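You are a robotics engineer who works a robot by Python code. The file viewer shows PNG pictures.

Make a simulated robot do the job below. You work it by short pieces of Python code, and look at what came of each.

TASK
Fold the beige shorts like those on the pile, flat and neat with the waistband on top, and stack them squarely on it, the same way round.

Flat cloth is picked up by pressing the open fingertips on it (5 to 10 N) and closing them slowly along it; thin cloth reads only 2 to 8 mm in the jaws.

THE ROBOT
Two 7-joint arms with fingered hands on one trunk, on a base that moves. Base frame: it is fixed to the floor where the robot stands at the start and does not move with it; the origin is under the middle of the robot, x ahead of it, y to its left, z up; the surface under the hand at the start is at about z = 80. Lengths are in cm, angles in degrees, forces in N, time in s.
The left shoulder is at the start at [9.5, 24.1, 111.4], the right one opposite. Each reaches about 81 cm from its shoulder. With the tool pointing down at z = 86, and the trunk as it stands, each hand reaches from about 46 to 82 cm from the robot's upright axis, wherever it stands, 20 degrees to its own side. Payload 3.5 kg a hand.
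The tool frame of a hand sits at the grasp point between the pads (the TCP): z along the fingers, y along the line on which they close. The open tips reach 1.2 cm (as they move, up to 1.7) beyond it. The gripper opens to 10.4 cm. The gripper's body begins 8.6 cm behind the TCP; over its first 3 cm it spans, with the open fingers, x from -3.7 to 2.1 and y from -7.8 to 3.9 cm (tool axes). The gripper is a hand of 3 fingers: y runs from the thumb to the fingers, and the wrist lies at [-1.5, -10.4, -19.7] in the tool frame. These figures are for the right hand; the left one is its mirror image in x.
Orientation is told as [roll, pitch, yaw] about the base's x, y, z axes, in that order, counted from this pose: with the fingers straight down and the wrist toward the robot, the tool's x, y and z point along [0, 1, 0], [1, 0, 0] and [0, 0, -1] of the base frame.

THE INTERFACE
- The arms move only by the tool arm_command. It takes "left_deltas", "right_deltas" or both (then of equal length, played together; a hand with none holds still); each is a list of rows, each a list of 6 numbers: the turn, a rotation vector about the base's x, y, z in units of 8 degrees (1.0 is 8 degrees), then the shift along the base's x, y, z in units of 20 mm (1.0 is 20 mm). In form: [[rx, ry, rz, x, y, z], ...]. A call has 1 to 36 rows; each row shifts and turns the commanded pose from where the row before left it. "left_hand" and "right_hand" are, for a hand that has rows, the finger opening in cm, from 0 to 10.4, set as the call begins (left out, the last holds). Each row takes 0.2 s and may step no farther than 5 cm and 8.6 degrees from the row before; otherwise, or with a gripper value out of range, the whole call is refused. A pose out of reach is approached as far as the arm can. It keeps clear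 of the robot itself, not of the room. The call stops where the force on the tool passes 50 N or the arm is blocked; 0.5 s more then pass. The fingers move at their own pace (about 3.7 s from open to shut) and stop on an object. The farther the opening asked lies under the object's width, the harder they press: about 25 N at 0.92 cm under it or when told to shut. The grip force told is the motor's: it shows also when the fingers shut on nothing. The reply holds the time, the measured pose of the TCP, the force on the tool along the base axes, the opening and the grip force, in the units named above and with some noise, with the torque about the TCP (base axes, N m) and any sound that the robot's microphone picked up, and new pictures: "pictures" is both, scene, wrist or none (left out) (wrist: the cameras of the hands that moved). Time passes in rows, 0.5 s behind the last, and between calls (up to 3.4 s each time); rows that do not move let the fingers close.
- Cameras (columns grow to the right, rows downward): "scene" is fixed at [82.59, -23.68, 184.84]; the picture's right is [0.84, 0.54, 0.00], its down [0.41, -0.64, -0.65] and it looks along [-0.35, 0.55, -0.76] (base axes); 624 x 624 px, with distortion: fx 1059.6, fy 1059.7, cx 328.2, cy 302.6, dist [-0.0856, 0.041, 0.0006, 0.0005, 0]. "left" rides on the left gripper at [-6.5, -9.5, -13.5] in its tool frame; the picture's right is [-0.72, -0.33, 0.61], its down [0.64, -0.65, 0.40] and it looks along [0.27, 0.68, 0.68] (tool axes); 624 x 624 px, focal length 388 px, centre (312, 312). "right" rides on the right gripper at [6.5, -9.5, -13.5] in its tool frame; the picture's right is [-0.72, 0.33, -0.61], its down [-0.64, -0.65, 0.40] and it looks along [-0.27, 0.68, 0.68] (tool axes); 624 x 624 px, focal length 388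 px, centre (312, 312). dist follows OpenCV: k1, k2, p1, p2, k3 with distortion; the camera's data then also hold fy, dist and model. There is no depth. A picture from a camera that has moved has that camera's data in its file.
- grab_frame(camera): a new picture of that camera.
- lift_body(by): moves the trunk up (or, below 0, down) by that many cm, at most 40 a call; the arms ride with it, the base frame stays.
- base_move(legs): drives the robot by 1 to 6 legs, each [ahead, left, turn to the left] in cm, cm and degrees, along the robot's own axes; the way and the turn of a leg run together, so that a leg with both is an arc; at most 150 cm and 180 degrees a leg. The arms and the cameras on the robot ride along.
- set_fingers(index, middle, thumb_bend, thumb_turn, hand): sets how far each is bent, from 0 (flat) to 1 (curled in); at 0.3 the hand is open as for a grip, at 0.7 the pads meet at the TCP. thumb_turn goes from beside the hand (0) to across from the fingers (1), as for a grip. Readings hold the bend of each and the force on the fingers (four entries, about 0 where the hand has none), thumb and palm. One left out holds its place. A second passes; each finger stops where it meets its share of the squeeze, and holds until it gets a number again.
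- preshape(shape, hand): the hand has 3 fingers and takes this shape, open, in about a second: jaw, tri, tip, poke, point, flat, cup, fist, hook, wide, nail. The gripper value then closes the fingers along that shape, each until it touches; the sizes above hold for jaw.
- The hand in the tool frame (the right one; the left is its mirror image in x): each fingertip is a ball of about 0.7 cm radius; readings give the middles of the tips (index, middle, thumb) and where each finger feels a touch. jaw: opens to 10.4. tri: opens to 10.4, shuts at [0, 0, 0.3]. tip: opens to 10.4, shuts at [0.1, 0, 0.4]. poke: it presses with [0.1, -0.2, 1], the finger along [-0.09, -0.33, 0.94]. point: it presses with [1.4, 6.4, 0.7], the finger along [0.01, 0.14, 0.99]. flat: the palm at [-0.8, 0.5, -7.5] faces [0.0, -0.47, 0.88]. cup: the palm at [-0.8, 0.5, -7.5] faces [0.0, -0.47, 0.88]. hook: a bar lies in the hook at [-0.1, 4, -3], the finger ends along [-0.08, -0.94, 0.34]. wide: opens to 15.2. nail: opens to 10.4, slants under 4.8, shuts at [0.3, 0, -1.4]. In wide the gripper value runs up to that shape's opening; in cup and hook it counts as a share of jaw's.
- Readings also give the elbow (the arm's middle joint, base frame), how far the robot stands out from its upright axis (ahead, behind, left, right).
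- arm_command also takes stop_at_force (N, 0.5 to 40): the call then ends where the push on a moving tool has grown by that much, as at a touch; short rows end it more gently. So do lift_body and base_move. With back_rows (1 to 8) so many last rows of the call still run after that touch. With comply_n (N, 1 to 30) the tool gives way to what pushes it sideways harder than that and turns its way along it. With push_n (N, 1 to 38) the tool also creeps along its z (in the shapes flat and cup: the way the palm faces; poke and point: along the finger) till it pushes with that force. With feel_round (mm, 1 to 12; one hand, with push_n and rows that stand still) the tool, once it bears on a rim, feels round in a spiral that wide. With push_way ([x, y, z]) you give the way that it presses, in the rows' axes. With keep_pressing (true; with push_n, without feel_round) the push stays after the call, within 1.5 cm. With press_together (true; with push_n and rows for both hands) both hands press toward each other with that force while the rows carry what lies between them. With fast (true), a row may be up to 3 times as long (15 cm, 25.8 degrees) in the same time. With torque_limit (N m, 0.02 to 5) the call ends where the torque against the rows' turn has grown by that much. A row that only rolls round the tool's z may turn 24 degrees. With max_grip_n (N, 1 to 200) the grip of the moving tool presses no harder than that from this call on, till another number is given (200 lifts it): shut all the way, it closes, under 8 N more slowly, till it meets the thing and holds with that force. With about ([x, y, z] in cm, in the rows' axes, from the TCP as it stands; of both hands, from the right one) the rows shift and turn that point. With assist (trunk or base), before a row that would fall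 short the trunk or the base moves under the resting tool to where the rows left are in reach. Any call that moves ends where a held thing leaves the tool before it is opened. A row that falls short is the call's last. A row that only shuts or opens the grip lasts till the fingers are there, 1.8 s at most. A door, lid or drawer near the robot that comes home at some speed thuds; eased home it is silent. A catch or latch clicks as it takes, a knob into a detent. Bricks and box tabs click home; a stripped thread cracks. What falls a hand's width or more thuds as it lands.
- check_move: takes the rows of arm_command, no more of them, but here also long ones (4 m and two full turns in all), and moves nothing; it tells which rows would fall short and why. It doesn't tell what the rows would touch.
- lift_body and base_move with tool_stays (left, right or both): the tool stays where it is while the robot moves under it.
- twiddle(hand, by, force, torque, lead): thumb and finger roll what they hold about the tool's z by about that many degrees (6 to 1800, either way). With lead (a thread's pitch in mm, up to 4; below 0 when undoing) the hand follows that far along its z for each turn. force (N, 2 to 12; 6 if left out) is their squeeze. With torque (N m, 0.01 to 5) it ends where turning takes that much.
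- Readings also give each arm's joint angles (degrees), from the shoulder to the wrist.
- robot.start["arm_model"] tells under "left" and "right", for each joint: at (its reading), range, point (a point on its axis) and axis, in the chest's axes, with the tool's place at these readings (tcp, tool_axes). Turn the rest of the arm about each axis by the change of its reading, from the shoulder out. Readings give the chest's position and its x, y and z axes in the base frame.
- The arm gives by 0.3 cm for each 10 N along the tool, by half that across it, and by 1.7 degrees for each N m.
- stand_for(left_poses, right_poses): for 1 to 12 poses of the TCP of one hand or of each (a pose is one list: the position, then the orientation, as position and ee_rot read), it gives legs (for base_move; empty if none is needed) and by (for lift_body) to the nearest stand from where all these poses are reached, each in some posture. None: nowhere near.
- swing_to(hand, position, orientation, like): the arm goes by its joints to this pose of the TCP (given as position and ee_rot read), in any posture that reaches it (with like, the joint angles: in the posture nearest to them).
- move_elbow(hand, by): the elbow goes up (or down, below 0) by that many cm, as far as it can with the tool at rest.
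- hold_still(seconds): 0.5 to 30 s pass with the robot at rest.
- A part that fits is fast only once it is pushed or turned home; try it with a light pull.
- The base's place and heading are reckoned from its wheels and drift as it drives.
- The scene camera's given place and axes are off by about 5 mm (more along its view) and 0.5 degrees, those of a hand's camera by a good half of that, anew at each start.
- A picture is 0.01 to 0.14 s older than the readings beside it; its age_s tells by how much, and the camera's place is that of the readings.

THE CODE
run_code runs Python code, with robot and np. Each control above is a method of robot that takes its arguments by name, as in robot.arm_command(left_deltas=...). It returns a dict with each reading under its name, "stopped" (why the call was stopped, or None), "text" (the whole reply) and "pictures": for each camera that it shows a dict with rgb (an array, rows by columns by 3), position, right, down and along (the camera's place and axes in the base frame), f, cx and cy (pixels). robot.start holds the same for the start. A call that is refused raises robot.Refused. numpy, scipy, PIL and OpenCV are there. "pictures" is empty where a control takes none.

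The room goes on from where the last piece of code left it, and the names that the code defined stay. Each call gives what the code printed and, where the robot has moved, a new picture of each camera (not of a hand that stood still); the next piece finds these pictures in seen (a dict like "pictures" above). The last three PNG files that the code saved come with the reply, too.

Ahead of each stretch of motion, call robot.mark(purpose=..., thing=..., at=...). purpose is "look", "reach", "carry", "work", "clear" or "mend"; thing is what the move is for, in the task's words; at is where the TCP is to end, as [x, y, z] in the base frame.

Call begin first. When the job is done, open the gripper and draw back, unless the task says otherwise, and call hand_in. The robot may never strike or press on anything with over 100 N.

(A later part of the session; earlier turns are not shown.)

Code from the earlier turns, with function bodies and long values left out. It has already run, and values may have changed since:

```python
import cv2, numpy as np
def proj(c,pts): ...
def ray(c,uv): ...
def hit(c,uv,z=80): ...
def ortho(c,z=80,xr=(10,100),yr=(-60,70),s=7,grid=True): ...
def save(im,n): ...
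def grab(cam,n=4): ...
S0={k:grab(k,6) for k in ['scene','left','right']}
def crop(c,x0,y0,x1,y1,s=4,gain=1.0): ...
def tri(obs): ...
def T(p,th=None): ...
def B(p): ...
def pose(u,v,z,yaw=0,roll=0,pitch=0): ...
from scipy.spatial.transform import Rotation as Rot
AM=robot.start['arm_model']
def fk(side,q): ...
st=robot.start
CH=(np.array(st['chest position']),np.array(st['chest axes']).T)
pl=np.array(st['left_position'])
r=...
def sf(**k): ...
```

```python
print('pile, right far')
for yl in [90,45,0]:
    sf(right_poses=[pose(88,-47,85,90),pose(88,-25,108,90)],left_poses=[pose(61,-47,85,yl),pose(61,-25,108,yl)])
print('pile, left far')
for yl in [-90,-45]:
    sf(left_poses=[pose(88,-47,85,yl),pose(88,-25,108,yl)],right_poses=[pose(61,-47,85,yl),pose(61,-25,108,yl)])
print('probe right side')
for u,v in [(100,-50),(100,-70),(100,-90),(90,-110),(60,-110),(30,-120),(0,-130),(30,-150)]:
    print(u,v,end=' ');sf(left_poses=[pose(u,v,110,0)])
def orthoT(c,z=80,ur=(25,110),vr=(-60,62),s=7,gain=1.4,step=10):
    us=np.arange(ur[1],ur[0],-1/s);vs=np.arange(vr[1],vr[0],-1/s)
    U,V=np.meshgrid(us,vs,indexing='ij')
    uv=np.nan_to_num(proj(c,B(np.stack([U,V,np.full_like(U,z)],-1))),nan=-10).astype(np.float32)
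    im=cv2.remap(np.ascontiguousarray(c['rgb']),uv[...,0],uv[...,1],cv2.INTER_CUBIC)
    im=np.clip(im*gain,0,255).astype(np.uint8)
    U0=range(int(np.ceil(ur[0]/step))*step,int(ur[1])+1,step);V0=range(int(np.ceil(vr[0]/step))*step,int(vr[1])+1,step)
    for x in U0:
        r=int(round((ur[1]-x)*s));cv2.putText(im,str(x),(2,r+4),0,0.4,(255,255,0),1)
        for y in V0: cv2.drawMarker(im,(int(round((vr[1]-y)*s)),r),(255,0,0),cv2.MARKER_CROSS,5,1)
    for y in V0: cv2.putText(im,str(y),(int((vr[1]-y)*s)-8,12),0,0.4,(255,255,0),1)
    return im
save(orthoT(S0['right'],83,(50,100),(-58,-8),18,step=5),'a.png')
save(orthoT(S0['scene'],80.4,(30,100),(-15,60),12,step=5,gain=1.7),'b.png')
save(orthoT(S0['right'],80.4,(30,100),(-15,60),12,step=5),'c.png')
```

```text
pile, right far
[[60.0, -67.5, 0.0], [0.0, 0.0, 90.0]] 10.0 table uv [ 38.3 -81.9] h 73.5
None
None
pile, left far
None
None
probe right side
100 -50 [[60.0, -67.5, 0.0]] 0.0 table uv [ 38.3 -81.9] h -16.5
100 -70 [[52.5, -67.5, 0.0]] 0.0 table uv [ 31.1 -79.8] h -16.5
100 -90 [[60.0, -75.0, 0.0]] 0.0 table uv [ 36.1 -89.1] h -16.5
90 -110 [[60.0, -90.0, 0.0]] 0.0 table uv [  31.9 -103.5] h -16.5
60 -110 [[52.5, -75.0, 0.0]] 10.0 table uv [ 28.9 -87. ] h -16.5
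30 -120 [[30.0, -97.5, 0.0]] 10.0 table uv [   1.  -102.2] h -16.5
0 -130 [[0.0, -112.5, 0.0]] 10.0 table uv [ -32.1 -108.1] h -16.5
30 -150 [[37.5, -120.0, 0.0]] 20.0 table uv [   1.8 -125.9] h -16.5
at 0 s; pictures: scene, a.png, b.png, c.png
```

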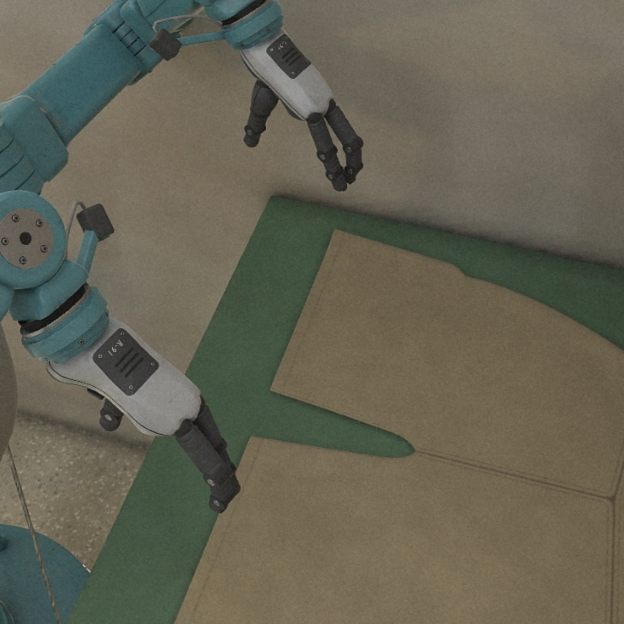

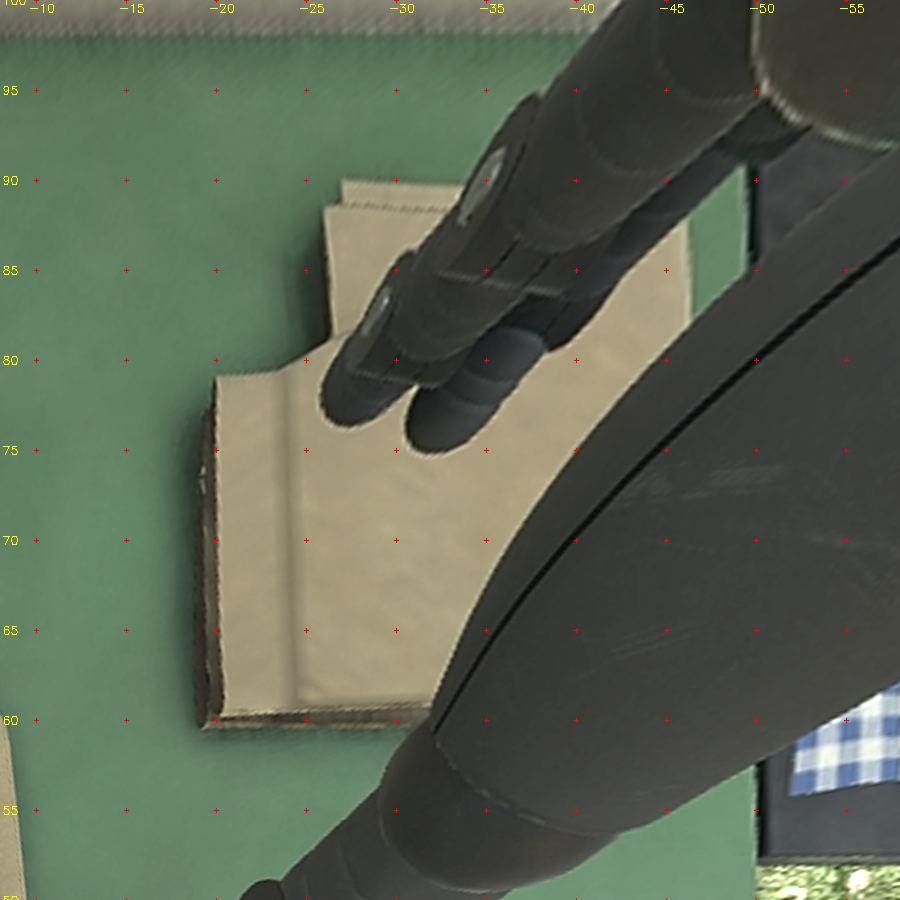

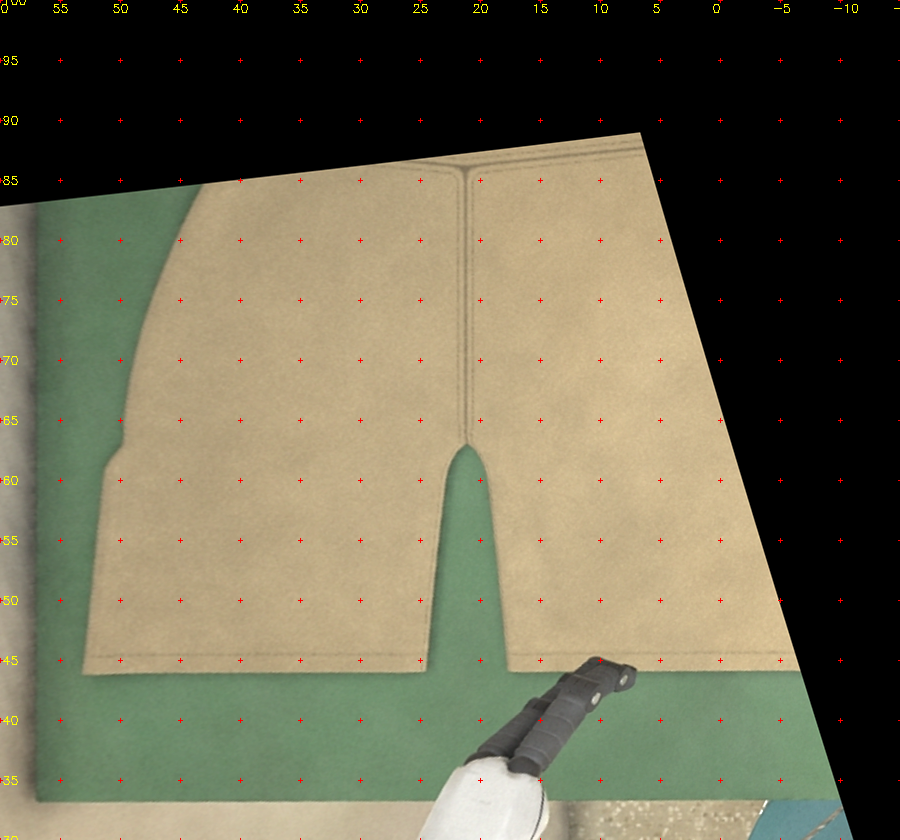

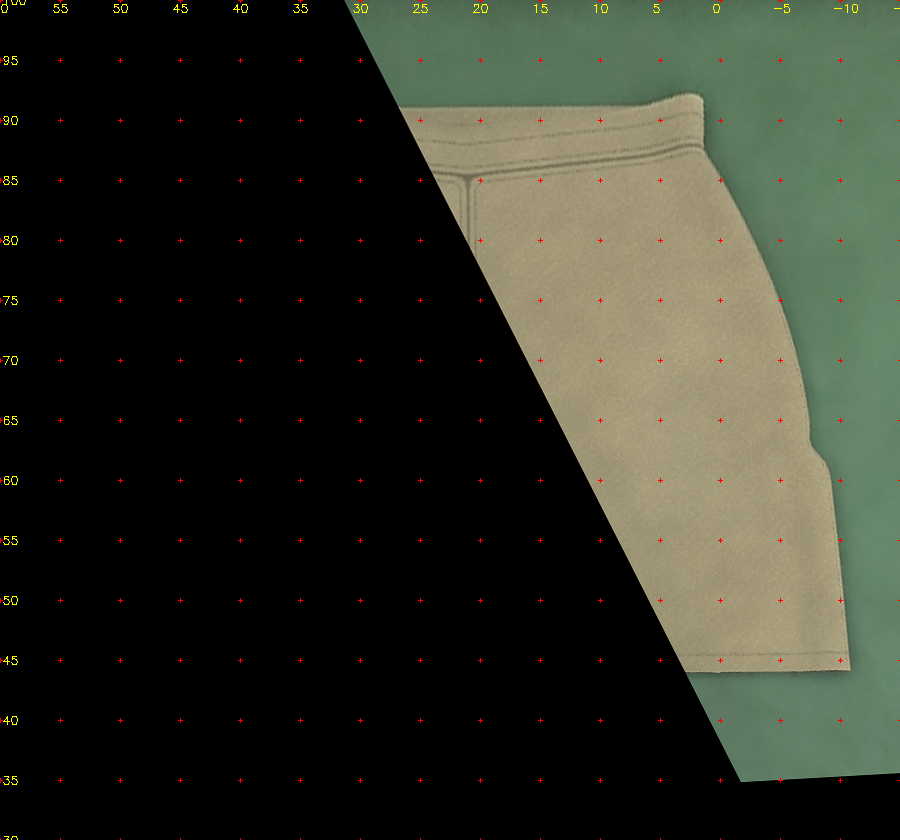

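```python
import time, scipy
print(scipy.__version__)
def rotm(a,th):
    K=np.array([[0,-a[2],a[1]],[a[2],0,-a[0]],[-a[1],a[0],0]]);return np.eye(3)+np.sin(th)*K+(1-np.cos(th))*K@K
Z0={}
for s in ['left','right']:
    m=AM[s];R=np.eye(3);ax=[]
    for i in range(7):
        a=np.array(m['axis'][i]);a=a/np.linalg.norm(a);ax.append(R@a);R=R@rotm(a,np.radians(-m['at'][i]))
    p,Rt,pts=fk(s,np.zeros(7));Z0[s]=dict(ax=np.array(ax),p=p,R=Rt,pts=pts)
    print(s);print(np.array(ax).round(3));print(pts.round(2));print(p.round(2));print(Rt.round(3))
```

```text
1.16.1
left
[[ 0. -1.  0.]
 [ 1.  0.  0.]
 [-0.  0.  1.]
 [ 0. -1. -0.]
 [-0. -0.  1.]
 [-0. -1. -0.]
 [ 0. -0.  1.]]
[[  2.    17.35   0.  ]
 [  2.    24.05   0.  ]
 [  2.    24.04  -9.05]
 [  4.89  24.04 -30.16]
 [  2.02  24.05 -39.07]
 [  2.02  24.04 -57.99]
 [  2.02  24.05 -63.49]]
[ -1.52  22.54 -80.03]
[[-0.     0.799 -0.602]
 [ 1.     0.     0.   ]
 [ 0.    -0.602 -0.799]]
right
[[ 0. -1.  0.]
 [-1.  0. -0.]
 [ 0. -0. -1.]
 [-0. -1.  0.]
 [ 0.  0. -1.]
 [ 0. -1. -0.]
 [ 0.  0. -1.]]
[[  2.   -17.35   0.  ]
 [  2.   -24.05   0.  ]
 [  2.   -24.05  -9.05]
 [  4.87 -24.05 -30.16]
 [  2.   -24.06 -39.07]
 [  2.   -24.05 -58.  ]
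 [  2.   -24.05 -63.51]]
[ -1.53 -22.53 -80.05]
[[-0.     0.799 -0.602]
 [ 1.     0.    -0.   ]
 [ 0.    -0.602 -0.799]]
at 0 s; pictures: none, as the robot has not moved
```

```python
import warnings;warnings.filterwarnings('ignore')
RNG=np.array(AM['left']['range'])
R0T=np.array([[0,1,0],[1,0,0],[0,0,-1.]]).T
def Rz(d): return rotm([0,0,1],np.radians(d))
def Ry(d): return rotm([0,1,0],np.radians(d))
def Rx(d): return rotm([1,0,0],np.radians(d))
def wrap(a): return (a+180)%360-180
def ik_all(side,p,R,phis=np.arange(-180,180,7.5)):
    "p,R in chest frame; returns q (n,7), elbow (n,3), wrist, phi"
    sg=1 if side=='left' else -1;z=Z0[side]
    S=z['pts'][1];Rh=R@z['R'].T;W=p+Rh@(z['pts'][5]-z['p'])
    a=np.array([2.88,0,-30.16]);b=np.array([-2.88,0,-27.84]);la,lb=np.linalg.norm(a),np.linalg.norm(b)
    d=np.linalg.norm(W-S);c=(d*d-la*la-lb*lb)/(2*la*lb)
    if abs(c)>1: return None
    off=np.degrees(np.arccos(a@b/la/lb));q4=np.degrees(np.arccos(c))+off
    R4=Ry(-q4);w=a+R4@b;n0=w/d;e0=a-(a@n0)*n0;e0/=np.linalg.norm(e0);F0=np.stack([n0,e0,np.cross(n0,e0)],1)
    n=(W-S)/d;dn=np.array([0,0,-1.]);dn=dn-(dn@n)*n;dn/=np.linalg.norm(dn);out=np.cross(n,dn)*sg
    ph=np.radians(phis)[:,None];e=np.cos(ph)*dn+np.sin(ph)*out
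    F=np.stack([np.tile(n,(len(e),1)),e,np.cross(n,e)],2);Rs=F@F0.T
    E=S+Rs@a
    eu=Rot.from_matrix(Rs).as_euler('YXZ',degrees=True);s1=np.stack([-eu[:,0],sg*eu[:,1],sg*eu[:,2]],1)
    s2=np.stack([wrap(s1[:,0]+180),wrap(180-s1[:,1]),wrap(s1[:,2]+180)],1)
    Rw=np.transpose(Rs@R4,(0,2,1))@Rh
    eu=Rot.from_matrix(Rw).as_euler('ZYZ',degrees=True);w1=np.stack([sg*eu[:,0],-eu[:,1],sg*eu[:,2]],1)
    w2=np.stack([wrap(w1[:,0]+180),-w1[:,1],wrap(w1[:,2]+180)],1)
    Q=np.concatenate([np.concatenate([s,np.full((len(e),1),q4),w_],1) for s in (s1,s2) for w_ in (w1,w2)])
    return Q,np.tile(E,(4,1)),W,np.tile(phis,4),S
def lim(Q): return np.minimum(Q-RNG[:,0],RNG[:,1]-Q).min(-1)
for s in ['left','right']:
    p,R,_=fk(s,st[s+'_joint angles']);Q,E,W,ph,S=ik_all(s,p,R,np.arange(-180,180,1.))
    i=np.argmin(np.abs(Q-st[s+'_joint angles']).sum(1));print(s,Q[i].round(1),ph[i])
def chest(u,v,h,dz=0,bow=12.05,cx=7.52):
    Rb=Rz(h);return np.array([u,v,0])+Rb@np.array([cx,0,111.79+dz]),Rb@Ry(bow)
def toolR(yaw,tilt=0,roll=0): # table frame; tilt>0: fingers point along +tool y heading; roll>0: fingers toward the hand's left
    return Rz(yaw)@Ry(-tilt)@Rx(roll)@R0T
def segpts(a,b,n): return a[...,None,:]+np.linspace(0,1,n)[:,None]*(b-a)[...,None,:]
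def arm_eval(side,C,p,R):
    r=ik_all(side,C[1].T@(p-C[0]),C[1].T@R)
    if r is None: return None
    Q,E,W,ph,S=r;ok=lim(Q)>2
    if not ok.any(): return None
    Q,E,ph=Q[ok],E[ok],ph[ok]
    sg=1 if side=='left' else -1
    hand=np.array([[0,0,-2],[sg*1,-1,-8],[sg*1,-5,-13],[-sg*6.5,-9.5,-13.5]])@R.T+p
    handc=(hand-C[0])@C[1]
    P_=np.concatenate([segpts(np.tile(S,(len(E),1)),E,5)[:,1:],segpts(E,np.tile(W,(len(E),1)),6)[:,1:],np.tile(handc,(len(E),1,1))],1)
    rad=np.array([6]*4+[5.5]*5+[3,4.5,4.5,3])
    body=(np.hypot(P_[...,0],np.maximum(np.abs(P_[...,1])-3,0))-13-rad)[:,1:].min(1)
    Pw=P_@C[1].T+C[0]
    wall=np.minimum(57.3-Pw[...,1]-rad,101-Pw[...,0]-rad)[:,:9].min(1)
    over=(Pw[...,0]>28)&(Pw[...,1]>-59)
    tab=np.where(over,Pw[...,2]-80-rad,30)[:,:9].min(1)
    return dict(Q=Q,ph=ph,body=body,wall=wall,tab=tab,P=Pw,rad=rad,lim=lim(Q),d=np.linalg.norm(W-S))
def pair_eval(C,pl,Rl,pr,Rr,verbose=False):
    L=arm_eval('left',C,np.array(pl,float),Rl);Rr_=arm_eval('right',C,np.array(pr,float),Rr)
    if L is None or Rr_ is None: return -99
    sl=np.minimum.reduce([L['body'],L['wall'],L['tab'],L['lim']/2,np.full(len(L['ph']),(58.3-L['d'])*3)])
    sr=np.minimum.reduce([Rr_['body'],Rr_['wall'],Rr_['tab'],Rr_['lim']/2,np.full(len(Rr_['ph']),(58.3-Rr_['d'])*3)])
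    il=np.argsort(-sl)[:8];ir=np.argsort(-sr)[:8]
    D=(np.linalg.norm(L['P'][il][:,None,:,None]-Rr_['P'][ir][None,:,None,:],axis=-1)-L['rad'][:,None]-L['rad'][None,:]).min((2,3))
    sc_=np.minimum(D,np.minimum(sl[il][:,None],sr[ir][None,:]))
    i,j=np.unravel_index(np.argmax(sc_),sc_.shape)
    if verbose:
        for n,A,k in (('L',L,il[i]),('R',Rr_,ir[j])): print('  ',n,A['Q'][k].round(0),'phi',A['ph'][k],'body %.1f wall %.1f tab %.1f d %.1f'%(A['body'][k],A['wall'][k],A['tab'][k],A['d']))
        print('   arms',D[i,j].round(1))
    return sc_.max()
def search(pl,Rl,pr,Rr,us,vs,hs,top=4,dz=0):
    res=[(pair_eval(chest(u,v,h,dz),pl,Rl,pr,Rr),u,v,h) for u in us for v in vs for h in hs]
    res.sort(reverse=True);print([tuple(round(float(x),1) for x in r) for r in res[:top]])
    if res[0][0]>-99: pair_eval(chest(*res[0][1:],dz),pl,Rl,pr,Rr,True)
t=time.time()
for yl,yr in [(0,0),(45,45),(90,90),(0,90),(-90,90)]:
    print('right side',yl,yr);search((46.5,-8,81),toolR(yl),(89,4,81),toolR(yr),[10,14,18],range(-45,10,5),range(10,80,10))
    print('left side',yl,yr);search((46.5,50,81),toolR(yl),(89,38,81),toolR(yr),[10,14,18],range(-10,30,5),range(10,80,10))
print(time.time()-t)
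```

```text
left [-46.7  72.9 106.7 124.9  97.8 -98.   18.7] 40.0
right [132.8   0.  -82.3  88.9 -96.3  97.6 -91.9] 118.0
right side 0 0
[(7.5, 18.0, -40.0, 70.0), (7.1, 18.0, -35.0, 60.0), (6.6, 18.0, -35.0, 70.0), (6.4, 14.0, -30.0, 60.0)]
   L [ 86.   2. -94.  99.  54. -55.  34.] phi 90.0 body 7.5 wall 47.5 tab 15.2 d 42.2
   R [ 104.    1.  125.   48. -145.  -36.   46.] phi -127.5 body 9.0 wall 16.9 tab 15.2 d 55.4
   arms 12.1
left side 0 0
[(0.3, 18.0, 15.0, 40.0), (0.3, 18.0, 10.0, 60.0), (0.3, 18.0, 10.0, 40.0), (0.3, 14.0, 15.0, 60.0)]
   L [  19.  -12.  -10.  128.    8. -105.  -27.] phi -7.5 body 0.6 wall 0.3 tab 8.0 d 30.8
   R [ 90.  30. -90.  66.  46. -74.  85.] phi 90.0 body 12.5 wall 15.3 tab 15.2 d 51.8
   arms 27.5
right side 45 45
[(5.4, 18.0, -40.0, 60.0), (5.2, 18.0, -40.0, 70.0), (4.9, 14.0, -35.0, 60.0), (4.9, 18.0, -45.0, 70.0)]
   L [ 85.   3. -96. 110.  34. -91.  93.] phi 90.0 body 7.6 wall 46.8 tab 15.2 d 38.1
   R [ 104.    1.  133.   40. -108.  -32.  -30.] phi -135.0 body 8.9 wall 12.8 tab 15.2 d 56.5
   arms 12.1
left side 45 45
[(8.1, 18.0, 0.0, 60.0), (7.9, 14.0, 0.0, 60.0), (7.5, 18.0, -5.0, 60.0), (7.4, 18.0, 0.0, 70.0)]
   L [ 62.  11. -58.  92.  22. -83.  44.] phi 52.5 body 8.5 wall 8.1 tab 13.7 d 44.4
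   R [ 84.  49. -79.  63.  59. -51.  38.] phi 82.5 body 15.0 wall 12.8 tab 15.2 d 52.5
   arms 27.4
right side 90 90
[(0.8, 18.0, -35.0, 60.0), (-99.0, 18.0, 5.0, 70.0), (-99.0, 18.0, 5.0, 60.0), (-99.0, 18.0, 5.0, 50.0)]
   L [  94.  -21. -105.   92.   60. -108.  143.] phi 105.0 body 2.3 wall 49.4 tab 15.2 d 44.5
   R [ 99.  18. 139.  22. -96. -59. -81.] phi -142.5 body 12.1 wall 5.0 tab 15.2 d 58.0
   arms 6.1
left side 90 90
[(4.5, 18.0, 5.0, 60.0), (4.0, 18.0, 0.0, 70.0), (3.8, 18.0, 5.0, 70.0), (3.1, 18.0, 10.0, 70.0)]
   L [ 114.   -9. -125.   85. -106.   75.  -50.] phi 135.0 body 4.5 wall 4.5 tab 15.2 d 46.6
   R [ 109.   14.  135.   51.  -87.  -62. -102.] phi -142.5 body 11.2 wall 5.0 tab 15.2 d 54.9
   arms 18.6
right side 0 90
[(5.0, 18.0, -35.0, 70.0), (4.0, 14.0, -25.0, 60.0), (4.0, 14.0, -30.0, 70.0), (3.5, 18.0, -30.0, 60.0)]
   L [ 85.  -2. -96. 103.  48. -60.  43.] phi 90.0 body 6.6 wall 43.6 tab 15.2 d 40.5
   R [108.  23. 134.  48. -86. -62. -99.] phi -142.5 body 12.7 wall 5.0 tab 15.2 d 55.4
   arms 16.5
left side 0 90
[(0.3, 18.0, 15.0, 40.0), (0.3, 18.0, 10.0, 60.0), (0.3, 14.0, 15.0, 60.0), (0.3, 18.0, 25.0, 50.0)]
   L [  19.  -12.  -10.  128.    8. -105.  -27.] phi -7.5 body 0.6 wall 0.3 tab 8.0 d 30.8
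   R [104.  -0. 133.  38. -87. -65. -97.] phi -135.0 body 8.8 wall 5.0 tab 15.2 d 56.7
   arms 29.7
right side -90 90
[(5.0, 18.0, -15.0, 40.0), (5.0, 18.0, -25.0, 50.0), (5.0, 18.0, -30.0, 60.0), (5.0, 18.0, -20.0, 50.0)]
   L [ 85.   1. -96. 104.  91. -56. -32.] phi 90.0 body 7.1 wall 25.0 tab 15.2 d 40.3
   R [ 107.   -0.  132.   50.  -84.  -68. -106.] phi -135.0 body 8.6 wall 5.0 tab 15.2 d 55.0
   arms 11.1
left side -90 90
[(-8.6, 18.0, 25.0, 60.0), (-8.6, 18.0, 15.0, 40.0), (-8.6, 18.0, 10.0, 60.0), (-8.6, 14.0, 20.0, 60.0)]
   L [  55.  -17.  -48.   74.   63. -111.  -78.] phi 30.0 body 2.1 wall -8.6 tab 10.0 d 49.7
   R [ 121.   27.  131.   79.  -89.  -71. -134.] phi -150.0 body 12.9 wall 5.0 tab 15.2 d 48.6
   arms 24.6
2.181913137435913
at 0 s; pictures: none, as the robot has not moved
```

```python
def okbase(u,v):
    if np.hypot(u-36,v+51)<28: return False
    if u>19 and v>-79: return False
    if u>36 : return False
    return v<24
def search2(pairs,us,vs,hs,top=3,dz=0,bow=12.05,cx=7.52,verbose=True):
    res=[]
    for u in us:
        for v in vs:
            if not okbase(u,v): continue
            for h in hs:
                C=chest(u,v,h,dz,bow,cx);s=99
                for p in pairs:
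                    s=min(s,pair_eval(C,*p))
                    if s<-50: break
                res.append((s,u,v,h))
    res.sort(reverse=True);print([tuple(round(float(x),1) for x in r) for r in res[:top]])
    if res[0][0]>-99 and verbose:
        for p in pairs: pair_eval(chest(*res[0][1:],dz,bow,cx),*p,True)
t=time.time()
for yl,yr in [(90,90),(60,90),(45,70),(0,90),(-90,90)]:
    print('C final',yl,yr)
    search2([((62.5,-46,85),toolR(yl),(85,-46,85),toolR(yr)),((62.5,-25,108),toolR(yl),(85,-25,108),toolR(yr))],range(0,36,6),range(-100,-10,6),range(-20,90,10))
print('A final')
search2([((85,-46,85),toolR(-90),(62.5,-46,85),toolR(-90)),((85,-25,108),toolR(-90),(62.5,-25,108),toolR(-90))],range(0,20,6),range(-40,20,5),range(-90,10,10))
print('A2 start')
search2([((89,38.5,81),toolR(-10),(89,23.5,81),toolR(25))],range(10,20,4),range(-10,25,4),range(-20,40,5))
print('A3')
search2([((65,46,81),toolR(0),(65,23.5,81),toolR(0))],range(-10,20,4),range(-10,25,4),range(-20,40,5))
print(time.time()-t)
```

```text
C final 90 90
[(-99.0, 30.0, -82.0, 80.0), (-99.0, 30.0, -82.0, 70.0), (-99.0, 30.0, -82.0, 60.0)]
C final 60 90
[(1.1, 30.0, -82.0, 70.0), (-99.0, 30.0, -82.0, 80.0), (-99.0, 30.0, -82.0, 60.0)]
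   L [ 89. -16. -91.  84.  40. -91.  89.] phi 90.0 body 3.4 wall 39.5 tab 18.9 d 47.0
   R [ 29.  59.  -6. 105.  65. -72.  -3.] phi 52.5 body 15.6 wall 9.0 tab 19.2 d 40.1
   arms 9.2
   L [117. -20. -73.  29.  63. -79.  39.] phi 90.0 body 1.1 wall 39.5 tab 30.0 d 57.6
   R [ 130.    4.  141.   29. -122.  -67.  -47.] phi -150.0 body 8.1 wall 9.0 tab 30.0 d 57.6
   arms 9.2
C final 45 70
[(2.3, 30.0, -82.0, 70.0), (-99.0, 30.0, -82.0, 80.0), (-99.0, 30.0, -82.0, 60.0)]
   L [ 89. -11. -91.  88.  41. -81.  77.] phi 90.0 body 4.5 wall 41.5 tab 18.8 d 45.7
   R [ 27.  45.   2. 112.  42. -86.  14.] phi 37.5 body 13.8 wall 12.6 tab 19.2 d 37.4
   arms 9.4
   L [117. -16. -75.  33.  73. -74.  25.] phi 90.0 body 2.3 wall 41.5 tab 30.0 d 57.2
   R [101.  -2.  33.  45. -27. -91. -21.] phi -37.5 body 8.0 wall 12.6 tab 27.3 d 55.8
   arms 7.8
C final 0 90
[(-99.0, 30.0, -82.0, 80.0), (-99.0, 30.0, -82.0, 70.0), (-99.0, 30.0, -82.0, 60.0)]
C final -90 90
[(-99.0, 30.0, -82.0, 80.0), (-99.0, 30.0, -82.0, 70.0), (-99.0, 30.0, -82.0, 60.0)]
A final
[(-99.0, 18.0, 15.0, 0.0), (-99.0, 18.0, 15.0, -10.0), (-99.0, 18.0, 15.0, -20.0)]
A2 start
[(2.4, 18.0, 22.0, 10.0), (2.4, 18.0, 22.0, 5.0), (2.4, 18.0, 18.0, 10.0)]
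   L [ 74. -13. -11.  35.   6. -60.  -3.] phi 7.5 body 5.0 wall 4.6 tab 14.1 d 57.1
   R [ 90.  19. -90.  61.  61. -49.  37.] phi 90.0 body 10.8 wall 15.3 tab 15.2 d 52.9
   arms 2.4
A3
[(3.5, 10.0, 2.0, 25.0), (3.5, 6.0, 2.0, 25.0), (3.5, 18.0, -10.0, 30.0)]
   L [ 58. -10.  12.  68.   3. -80. -30.] phi -15.0 body 5.3 wall 4.3 tab 6.7 d 51.3
   R [ 88.  10. -91.  84.  40. -91. 101.] phi 90.0 body 9.1 wall 29.8 tab 15.2 d 47.0
   arms 3.5
3.11574649810791
at 0 s; pictures: none, as the robot has not moved
```

```python
def eeR(rpy): return Rz(rpy[2])@Ry(rpy[1])@Rx(rpy[0])@R0T
def sols(side,p,R,C,phis):
    Q,E,W,ph,S=ik_all(side,C[1].T@(np.array(p,float)-C[0]),C[1].T@R,np.array(phis,float))
    ok=(lim(Q)>0)&(Q[:,5]<0)&(np.abs(Q[:,1])<90)
    return Q[ok],ph[ok],E[ok]@C[1].T+C[0]
def simswing(side,q0,q1,C):
    for t in np.linspace(0,1,9):
        q=np.array(q0)*(1-t)+np.array(q1)*t;p,R,pts=fk(side,q)
        w=lambda x:T(C[1]@x+C[0]).round(0)
        print(round(t,2),'tcp',w(p),'elbow',w(pts[3]),'wrist',w(pts[5]),'z',(C[1]@R)[:,2].round(1))
for side,p,yaw in [('left',(50,4,103),10),('right',(57,-29,103),15)]:
    Q,ph,E=sols(side,p,eeR([0,0,yaw]),CH,[30,45,60,75,90,105,120]);print(side)
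    for q,a,e in zip(Q,ph,E): print(a,q.round(0),e.round(0))
    i=list(ph).index(60 if side=='left' else 75);simswing(side,st[side+'_joint angles'],Q[i],CH)
for yl,yr,tl in [(70,75,0),(60,60,0)]:
    print('S2');search2([((47,50,81),toolR(yl),(89,38,81),toolR(yr))],[10,13,16],range(-10,20,3),range(40,80,5))
    print('S1');search2([((47,-8,82),toolR(yl-20,tl),(89,4,82),toolR(yr,25))],[10,13,16],range(-45,0,3),range(40,80,5))
```

```text
left
90.0 [ 107.   18.  -73.  110.   63. -111.   92.] [ 39.  31. 115.]
105.0 [119.  20. -86. 110.  72. -99.  97.] [ 37.  31. 120.]
120.0 [ 132.   19. -100.  110.   80.  -87.  100.] [ 35.  31. 126.]
Traceback (most recent call last):
  File "code12", line 15, in <module>
    i=list(ph).index(60 if side=='left' else 75);simswing(side,st[side+'_joint angles'],Q[i],CH)
ValueError: 60 is not in list
at 0 s; pictures: none, as the robot has not moved
```

```python
for side,p,yaw,phi in [('left',(52,6,97),5,75),('right',(57,-29,98),15,75)]:
    Q,ph,E=sols(side,p,eeR([0,0,yaw]),CH,[30,45,60,75,90,105,120]);print(side)
    for q,a,e in zip(Q,ph,E): print(a,q.round(0),e.round(0))
    i=np.argmin(np.abs(ph-phi));simswing(side,st[side+'_joint angles'],Q[i],CH)
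for yl,yr,tl in [(70,75,0),(60,60,0)]:
    print('S2');search2([((47,50,81),toolR(yl),(89,38,81),toolR(yr))],[10,13,16],range(-10,20,3),range(40,80,5))
    print('S1');search2([((47,-8,82),toolR(yl-20,tl),(89,4,82),toolR(yr,25))],[10,13,16],range(-45,0,3),range(40,80,5))
```

```text
left
75.0 [  90.   21.  -66.  113.   47. -110.   79.] [ 38.  32. 106.]
90.0 [ 102.   24.  -80.  113.   57. -100.   87.] [ 38.  34. 112.]
105.0 [115.  25. -94. 113.  65. -89.  94.] [ 37.  34. 118.]
120.0 [ 128.   23. -108.  113.   72.  -77.   99.] [ 36.  33. 123.]
0.0 tcp [ 45.  35. 109.] elbow [ 19.  51. 109.] wrist [ 35.  39. 129.] z [ 0. -0. -1.]
0.12 tcp [ 45.  37. 104.] elbow [ 18.  50. 104.] wrist [ 37.  42. 124.] z [-0.  -0.2 -1. ]
0.25 tcp [47. 35. 98.] elbow [20. 48. 99.] wrist [ 40.  43. 118.] z [-0.1 -0.4 -0.9]
0.38 tcp [49. 29. 94.] elbow [23. 45. 95.] wrist [ 44.  39. 113.] z [-0.1 -0.5 -0.8]
0.5 tcp [51. 21. 91.] elbow [28. 41. 92.] wrist [ 48.  33. 110.] z [-0.2 -0.6 -0.8]
0.62 tcp [53. 11. 92.] elbow [34. 36. 92.] wrist [ 51.  23. 111.] z [-0.2 -0.6 -0.8]
0.75 tcp [52.  2. 93.] elbow [39. 30. 95.] wrist [ 51.  12. 113.] z [-0.3 -0.4 -0.9]
0.88 tcp [52. -5. 95.] elbow [ 43.  25. 100.] wrist [ 47.   3. 116.] z [-0.2 -0.2 -0.9]
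1.0 tcp [52. -9. 97.] elbow [ 46.  20. 106.] wrist [ 42.  -5. 117.] z [ 0. -0. -1.]
right
30.0 [  61.   35.  -13.  106.   48. -105.   11.] [ 30. -41.  97.]
45.0 [ 66.  46. -26. 106.  58. -95.  19.] [ 29. -45. 101.]
60.0 [ 76.  56. -43. 106.  66. -84.  24.] [ 27. -48. 105.]
75.0 [ 95.  62. -69. 106.  74. -72.  29.] [ 26. -50. 110.]
90.0 [ 121.   63. -101.  106.   81.  -60.   32.] [ 25. -50. 116.]
105.0 [ 142.   58. -130.  106.   88.  -48.   33.] [ 24. -49. 121.]
0.0 tcp [ 47.  -6. 112.] elbow [ 28. -30. 127.] wrist [ 37.  -4. 132.] z [-0. -0. -1.]
0.12 tcp [ 43.   1. 113.] elbow [ 28. -35. 125.] wrist [ 39. -10. 132.] z [-0.4  0.5 -0.8]
0.25 tcp [ 42.   4. 120.] elbow [ 27. -39. 123.] wrist [ 40. -15. 131.] z [-0.5  0.8 -0.2]
0.38 tcp [ 46.   1. 129.] elbow [ 26. -42. 120.] wrist [ 42. -21. 129.] z [-0.2  0.9  0.5]
0.5 tcp [ 53.  -9. 134.] elbow [ 24. -46. 118.] wrist [ 42. -26. 127.] z [0.4 0.6 0.7]
0.62 tcp [ 60. -22. 131.] elbow [ 22. -49. 115.] wrist [ 41. -32. 125.] z [0.9 0.2 0.4]
0.75 tcp [ 63. -34. 121.] elbow [ 18. -51. 113.] wrist [ 40. -37. 122.] z [ 1.  -0.1 -0.2]
0.88 tcp [ 58. -41. 108.] elbow [ 15. -53. 112.] wrist [ 39. -41. 120.] z [ 0.6 -0.1 -0.8]
1.0 tcp [ 47. -44.  98.] elbow [ 11. -55. 110.] wrist [ 36. -45. 118.] z [-0. -0. -1.]
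S2
[(6.8, 16.0, 2.0, 60.0), (6.5, 16.0, -1.0, 65.0), (6.3, 16.0, 2.0, 65.0)]
   L [ 69.   1. -68.  83.  17. -96.  74.] phi 60.0 body 6.8 wall 7.7 tab 13.2 d 47.2
   R [103.   9. 123.  45. -75. -57. -84.] phi -127.5 body 10.7 wall 7.7 tab 15.2 d 55.8
   arms 18.6
S1
[(4.8, 13.0, -30.0, 50.0), (4.7, 13.0, -33.0, 55.0), (3.7, 13.0, -27.0, 45.0)]
   L [  85.  -10.  -97.  104.   38. -105.  110.] phi 90.0 body 4.8 wall 42.4 tab 16.2 d 40.4
   R [  98.    9.  133.   40.  -50.  -57. -108.] phi -135.0 body 10.5 wall 9.6 tab 10.0 d 56.5
   arms 7.6
S2
[(7.9, 16.0, -1.0, 60.0), (7.3, 16.0, 2.0, 55.0), (7.2, 16.0, -1.0, 65.0)]
   L [ 74.   7. -72.  82.  26. -84.  67.] phi 67.5 body 8.2 wall 8.1 tab 14.1 d 47.6
   R [103.   4. 124.  46. -80. -45. -66.] phi -127.5 body 9.8 wall 10.4 tab 15.2 d 55.7
   arms 19.4
S1
[(6.6, 13.0, -33.0, 50.0), (5.5, 13.0, -33.0, 55.0), (5.1, 13.0, -30.0, 45.0)]
   L [ 85.  -2. -96. 108.  36. -97.  98.] phi 90.0 body 6.6 wall 42.0 tab 16.2 d 38.7
   R [ 62.  29. -28.  50.  55. -33. -18.] phi 37.5 body 12.3 wall 14.1 tab 10.0 d 55.0
   arms 11.2
at 0 s; pictures: none, as the robot has not moved
```

```python
cur=dict(st)
def upd(r):
    for k,v in r.items():
        if k not in('pictures',): cur[k]=v
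    return r
def show(r,extra=()):
    print('t',r.get('time'),'stopped',r.get('stopped'),'base',cur['robot x, y, heading'],'chest',cur['chest position'])
    for s in ['left','right']:
        if s+'_position' in r:
            print(' ',s,'uvz',T(r[s+'_position']).round(2),'rot',r[s+'_ee_rot'],'F',r[s+'_force'],'gap',r[s+'_finger_gap'],'grip',r[s+'_grip_force'],'elbow',T(r[s+'_elbow']).round(1),'q',r[s+'_joint angles'])
    for k in r:
        if 'short' in k or 'sound' in k or k in extra: print(' ',k,r[k])
def rows_from(p0,R0,path):
    rows=[];p,R=np.array(p0,float),R0
    for p1,R1 in path:
        rv=Rot.from_matrix(R1@R.T).as_rotvec(degrees=True)
        rows.append([*(rv/8),*((np.array(p1)-p)/2)]);p,R=np.array(p1,float),R1
    return [[float(x) for x in r] for r in rows]
def ease(n): 
    t=np.arange(1,n+1)/n;return 0.5*t+0.5*(3*t*t-2*t**3)
def line(p0,R0,p1,R1,n):
    rv=Rot.from_matrix(R1@R0.T).as_rotvec()
    return [(np.array(p0)*(1-t)+np.array(p1)*t,Rot.from_rotvec(rv*t).as_matrix()@R0) for t in ease(n)]
def now(s): return np.array(cur[s+'_position'],float),eeR(cur[s+'_ee_rot'])
p0,R0=now('right');rows=rows_from(p0,R0,line(p0,R0,(57,-30,104),eeR([0,0,3]),12))
print(robot.check_move(right_deltas=rows)['text'])
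robot.mark(purpose='reach',thing='beige shorts',at=[57,-30,104])
r=upd(robot.arm_command(right_deltas=rows,right_hand=5.0));show(r)
R1=grab('right',6)
Q,ph,E=sols('left',(52,5,101),eeR([0,0,5]),CH,[95]);print(Q);simswing('left',cur['left_joint angles'],Q[0],CH)
```

```text
every row is in reach
right fingertips at the last pose, as now bent (base frame): [[62.7, -29.1, 103.7], [62.9, -30.8, 103.6], [51.1, -30.3, 103.8]]
t 2.9 stopped None base [-0.05, -0.21, -0.3] chest [7.53, 0.01, 111.76]
  left uvz [ 44.67  35.02 108.85] rot [0.0, -0.1, 0.0] F [-0.2, -0.1, -0.4] gap 10.37 grip 0.0 elbow [ 18.6  50.5 108.7] q [-45.8, 73.0, 106.1, 124.9, 97.7, -98.4, 18.7]
  right uvz [ 46.34 -44.76 103.99] rot [0.1, 0.1, 2.9] F [-0.8, -0.2, 0.7] gap 4.9 grip 0.1 elbow [ 11.1 -54.3 116.1] q [117.7, 61.3, -86.4, 104.8, -102.6, 76.8, -137.9]
[[110.12254848  22.47296647 -80.87087091 109.8299122   63.79817019
  -99.34282379  87.69063192]]
0.0 tcp [ 45.  35. 109.] elbow [ 19.  51. 109.] wrist [ 35.  39. 129.] z [ 0.  0. -1.]
0.12 tcp [ 46.  35. 104.] elbow [ 19.  50. 104.] wrist [ 37.  42. 124.] z [-0.  -0.2 -1. ]
0.25 tcp [ 48.  32. 100.] elbow [21. 48. 99.] wrist [ 40.  42. 118.] z [-0.  -0.5 -0.9]
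0.38 tcp [50. 25. 97.] elbow [25. 44. 95.] wrist [ 45.  38. 114.] z [-0.1 -0.6 -0.8]
0.5 tcp [52. 15. 97.] elbow [31. 40. 94.] wrist [ 49.  30. 113.] z [-0.2 -0.7 -0.7]
0.62 tcp [52.  5. 98.] elbow [37. 35. 95.] wrist [ 52.  20. 115.] z [-0.3 -0.6 -0.7]
0.75 tcp [ 51.  -3. 100.] elbow [ 43.  29. 100.] wrist [ 50.   9. 118.] z [-0.3 -0.5 -0.8]
0.88 tcp [ 50.  -8. 100.] elbow [ 46.  25. 107.] wrist [ 46.   0. 121.] z [-0.2 -0.3 -0.9]
1.0 tcp [ 51. -10. 101.] elbow [ 46.  21. 116.] wrist [ 41.  -6. 121.] z [ 0. -0. -1.]
at 3 s; pictures: scene, right
```

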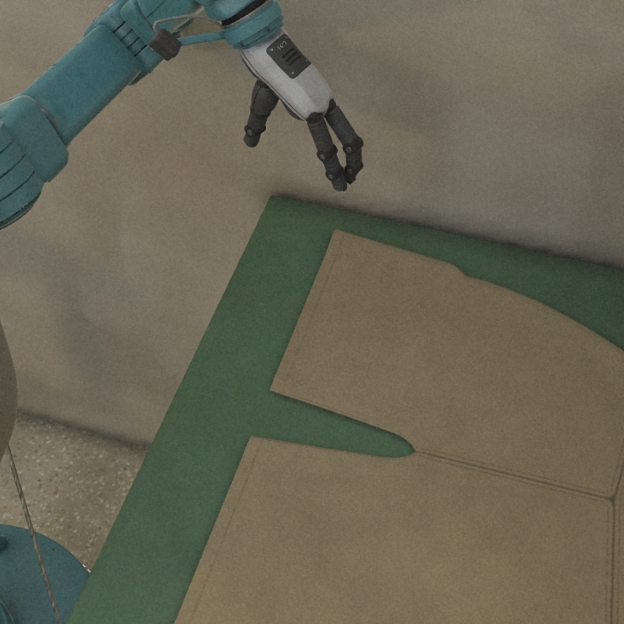

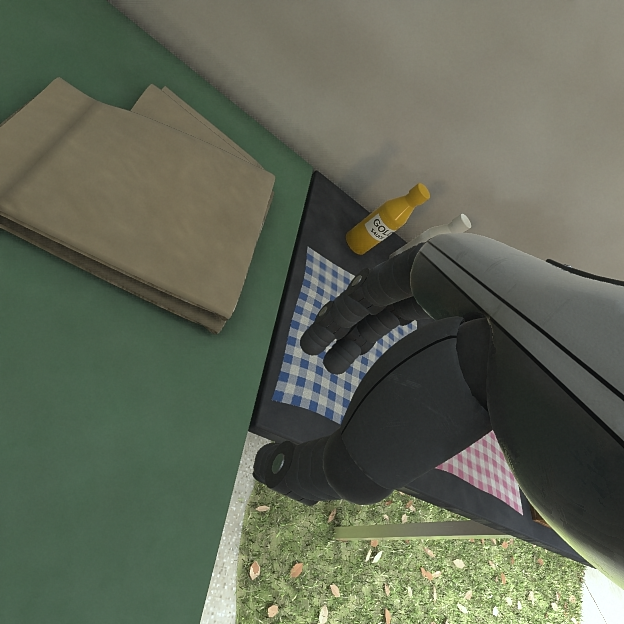

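```python
save(crop(R1,0,60,300,350,4,1.8),'a.png')
r0=S0['right']
for n,a,b in [('waist far corner',(290.2,285),(57.5,77.5)),('hem1',(324.4,261),(152,84)),('hem2',(329.4,257.6),(164,86)),('towel corner',(428,484),(273.5,400.5))]:
    p,e=tri([(r0,a),(R1,b)]);print(n,T(p).round(1),e)
save(orthoT(R1,83,(50,100),(-58,-8),18,step=5,gain=1.8),'b.png')
for n,uv in [('bottle base',(357,243)),('side near',(250,432)),('table corner',(314,171)),('edge',(202,622))]: print(n,T(hit(R1,uv,80)).round(1))
```

```text
waist far corner [ 79.7 -20.5  82.2] [array([-0.1,  0.2]), array([ 0.3, -0.2])]
hem1 [ 90.  -27.1  81.7] [array([ 0.2, -0.2]), array([-0.2,  0.3])]
hem2 [ 91.7 -28.2  81.5] [array([-0.1,  0.1]), array([ 0.1, -0.1])]
towel corner [ 57.3 -56.9  79.4] [array([-0.1,  0.2]), array([ 0.1, -0.2])]
bottle base [ 91.6 -65.9  80. ]
side near [ 52.5 -54.6  80. ]
table corner [101.4 -54.   80. ]
edge [ 36.5 -54.6  80. ]
at 3 s; pictures: a.png, b.png
```

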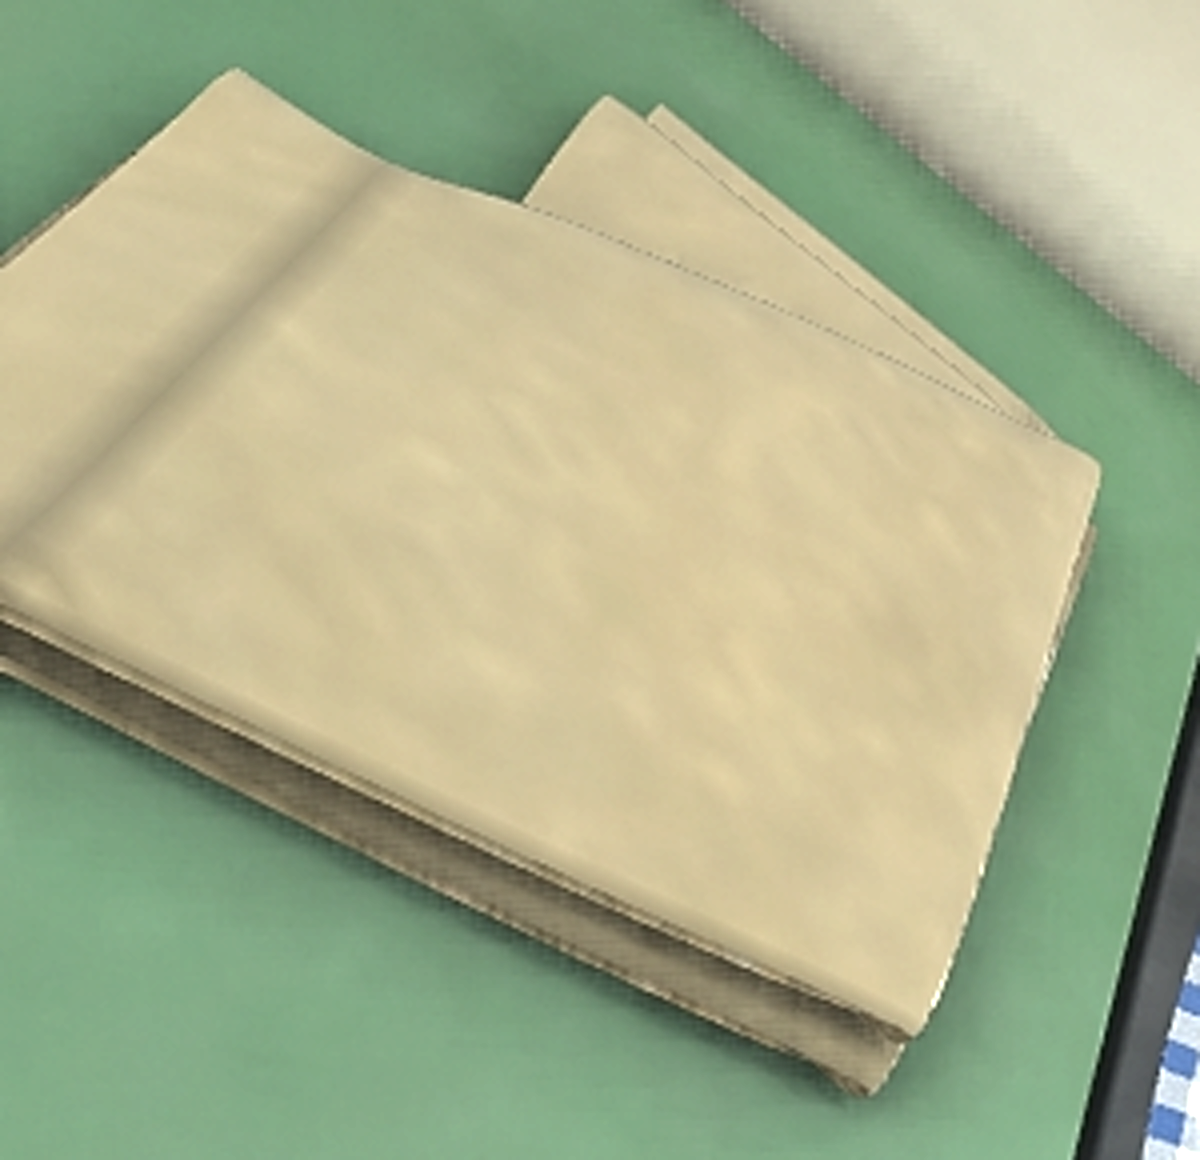

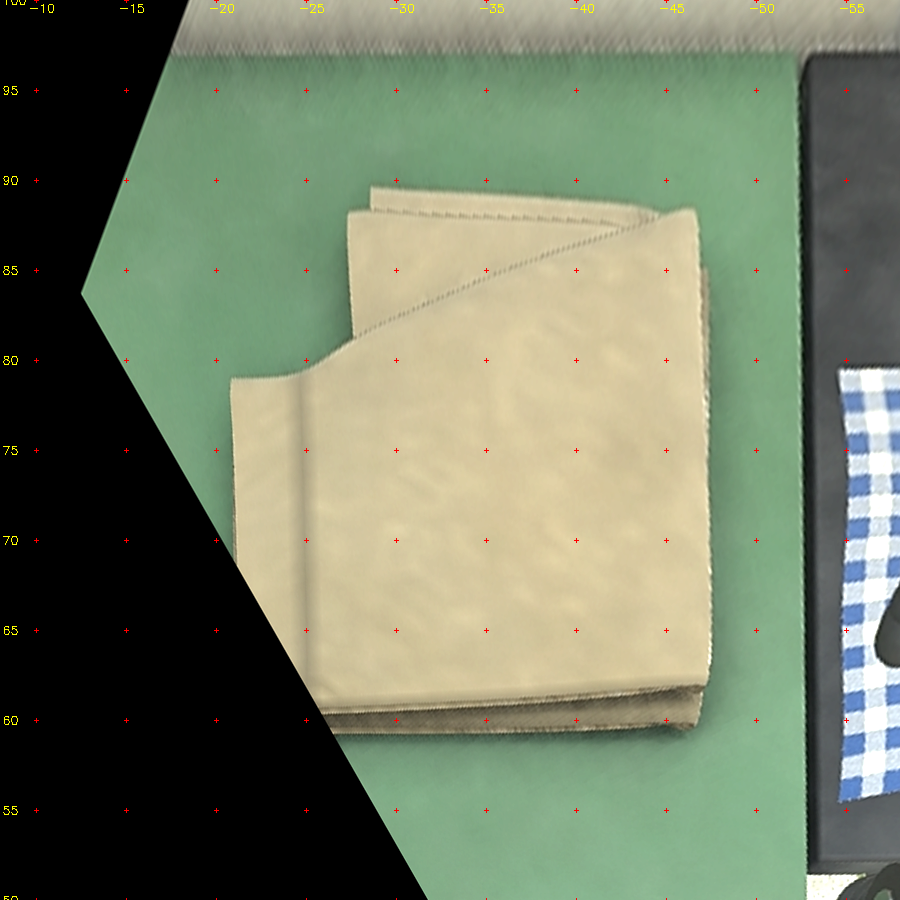

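```python
print(cur['right_fingertips'],cur['right_bend'])
for yl,yr in [(45,60),(50,70),(60,75)]:
    print('S1',yl,yr);search2([((46.7,-8,81.3),toolR(yl),(89,4.3,81.3),toolR(yr))],[14,16,18],range(-38,-10,2),range(40,75,5),top=5)
for yl,yr in [(70,70),(85,80)]:
    print('S2',yl,yr);search2([((46.7,50,83),toolR(yl),(89,38,83),toolR(yr))],[14,16,18],range(-10,20,2),range(40,75,5),top=5)
sf(left_poses=[pose(46.7,-8,81.3,50)],right_poses=[pose(89,4.3,81.3,70)])
```

```text
[[0.58, 3.26, 0.39], [-1.09, 3.15, 0.28], [-0.04, -3.37, 0.27]] [0.51, 0.51, 0.51, 1.0]
S1 45 60
[(4.0, 14.0, -30.0, 55.0), (3.9, 14.0, -32.0, 60.0), (3.2, 14.0, -30.0, 60.0), (3.2, 14.0, -32.0, 55.0), (3.0, 14.0, -28.0, 50.0)]
   L [  72.  -11.  -91.  104.   25. -106.   93.] phi 75.0 body 4.0 wall 43.9 tab 13.9 d 40.3
   R [103.   4. 125.  43. -81. -47. -67.] phi -127.5 body 9.8 wall 10.4 tab 15.5 d 56.1
   arms 7.0
S1 50 70
[(3.5, 14.0, -32.0, 60.0), (3.1, 14.0, -28.0, 55.0), (3.0, 14.0, -30.0, 55.0), (2.8, 14.0, -30.0, 60.0), (2.5, 16.0, -30.0, 50.0)]
   L [ 84. -15. -98.  98.  36. -98. 102.] phi 90.0 body 3.5 wall 45.2 tab 15.5 d 42.3
   R [105.  16. 137.  37. -93. -48. -74.] phi -142.5 body 11.6 wall 8.6 tab 15.5 d 56.8
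   arms 7.7
S1 60 75
[(2.9, 16.0, -30.0, 55.0), (2.3, 14.0, -32.0, 60.0), (2.1, 16.0, -30.0, 60.0), (2.0, 16.0, -28.0, 55.0), (2.0, 16.0, -28.0, 50.0)]
   L [  89.  -16. -102.  103.   45. -106.  123.] phi 97.5 body 2.9 wall 43.5 tab 15.5 d 40.6
   R [103.   6. 124.  41. -78. -56. -81.] phi -127.5 body 10.1 wall 7.7 tab 15.5 d 56.3
   arms 6.2
S2 70 70
[(8.5, 18.0, -2.0, 60.0), (7.9, 18.0, 0.0, 60.0), (7.7, 18.0, -4.0, 65.0), (7.6, 18.0, -2.0, 65.0), (7.4, 16.0, 0.0, 60.0)]
   L [ 75.   8. -71.  86.  25. -93.  75.] phi 67.5 body 8.6 wall 8.5 tab 15.5 d 46.5
   R [106.   3. 124.  48. -79. -52. -74.] phi -127.5 body 9.5 wall 8.6 tab 17.2 d 55.4
   arms 19.6
S2 85 80
[(6.8, 18.0, 0.0, 60.0), (6.4, 18.0, -2.0, 65.0), (6.3, 18.0, 0.0, 65.0), (6.3, 16.0, 2.0, 60.0), (6.2, 18.0, 2.0, 65.0)]
   L [  80.    4.  -78.   82.   29. -101.   94.] phi 75.0 body 7.7 wall 7.0 tab 16.4 d 47.4
   R [105.   7. 123.  46. -77. -60. -85.] phi -127.5 body 10.1 wall 6.8 tab 17.2 d 55.6
   arms 18.1
None
at 3 s; pictures: scene
```

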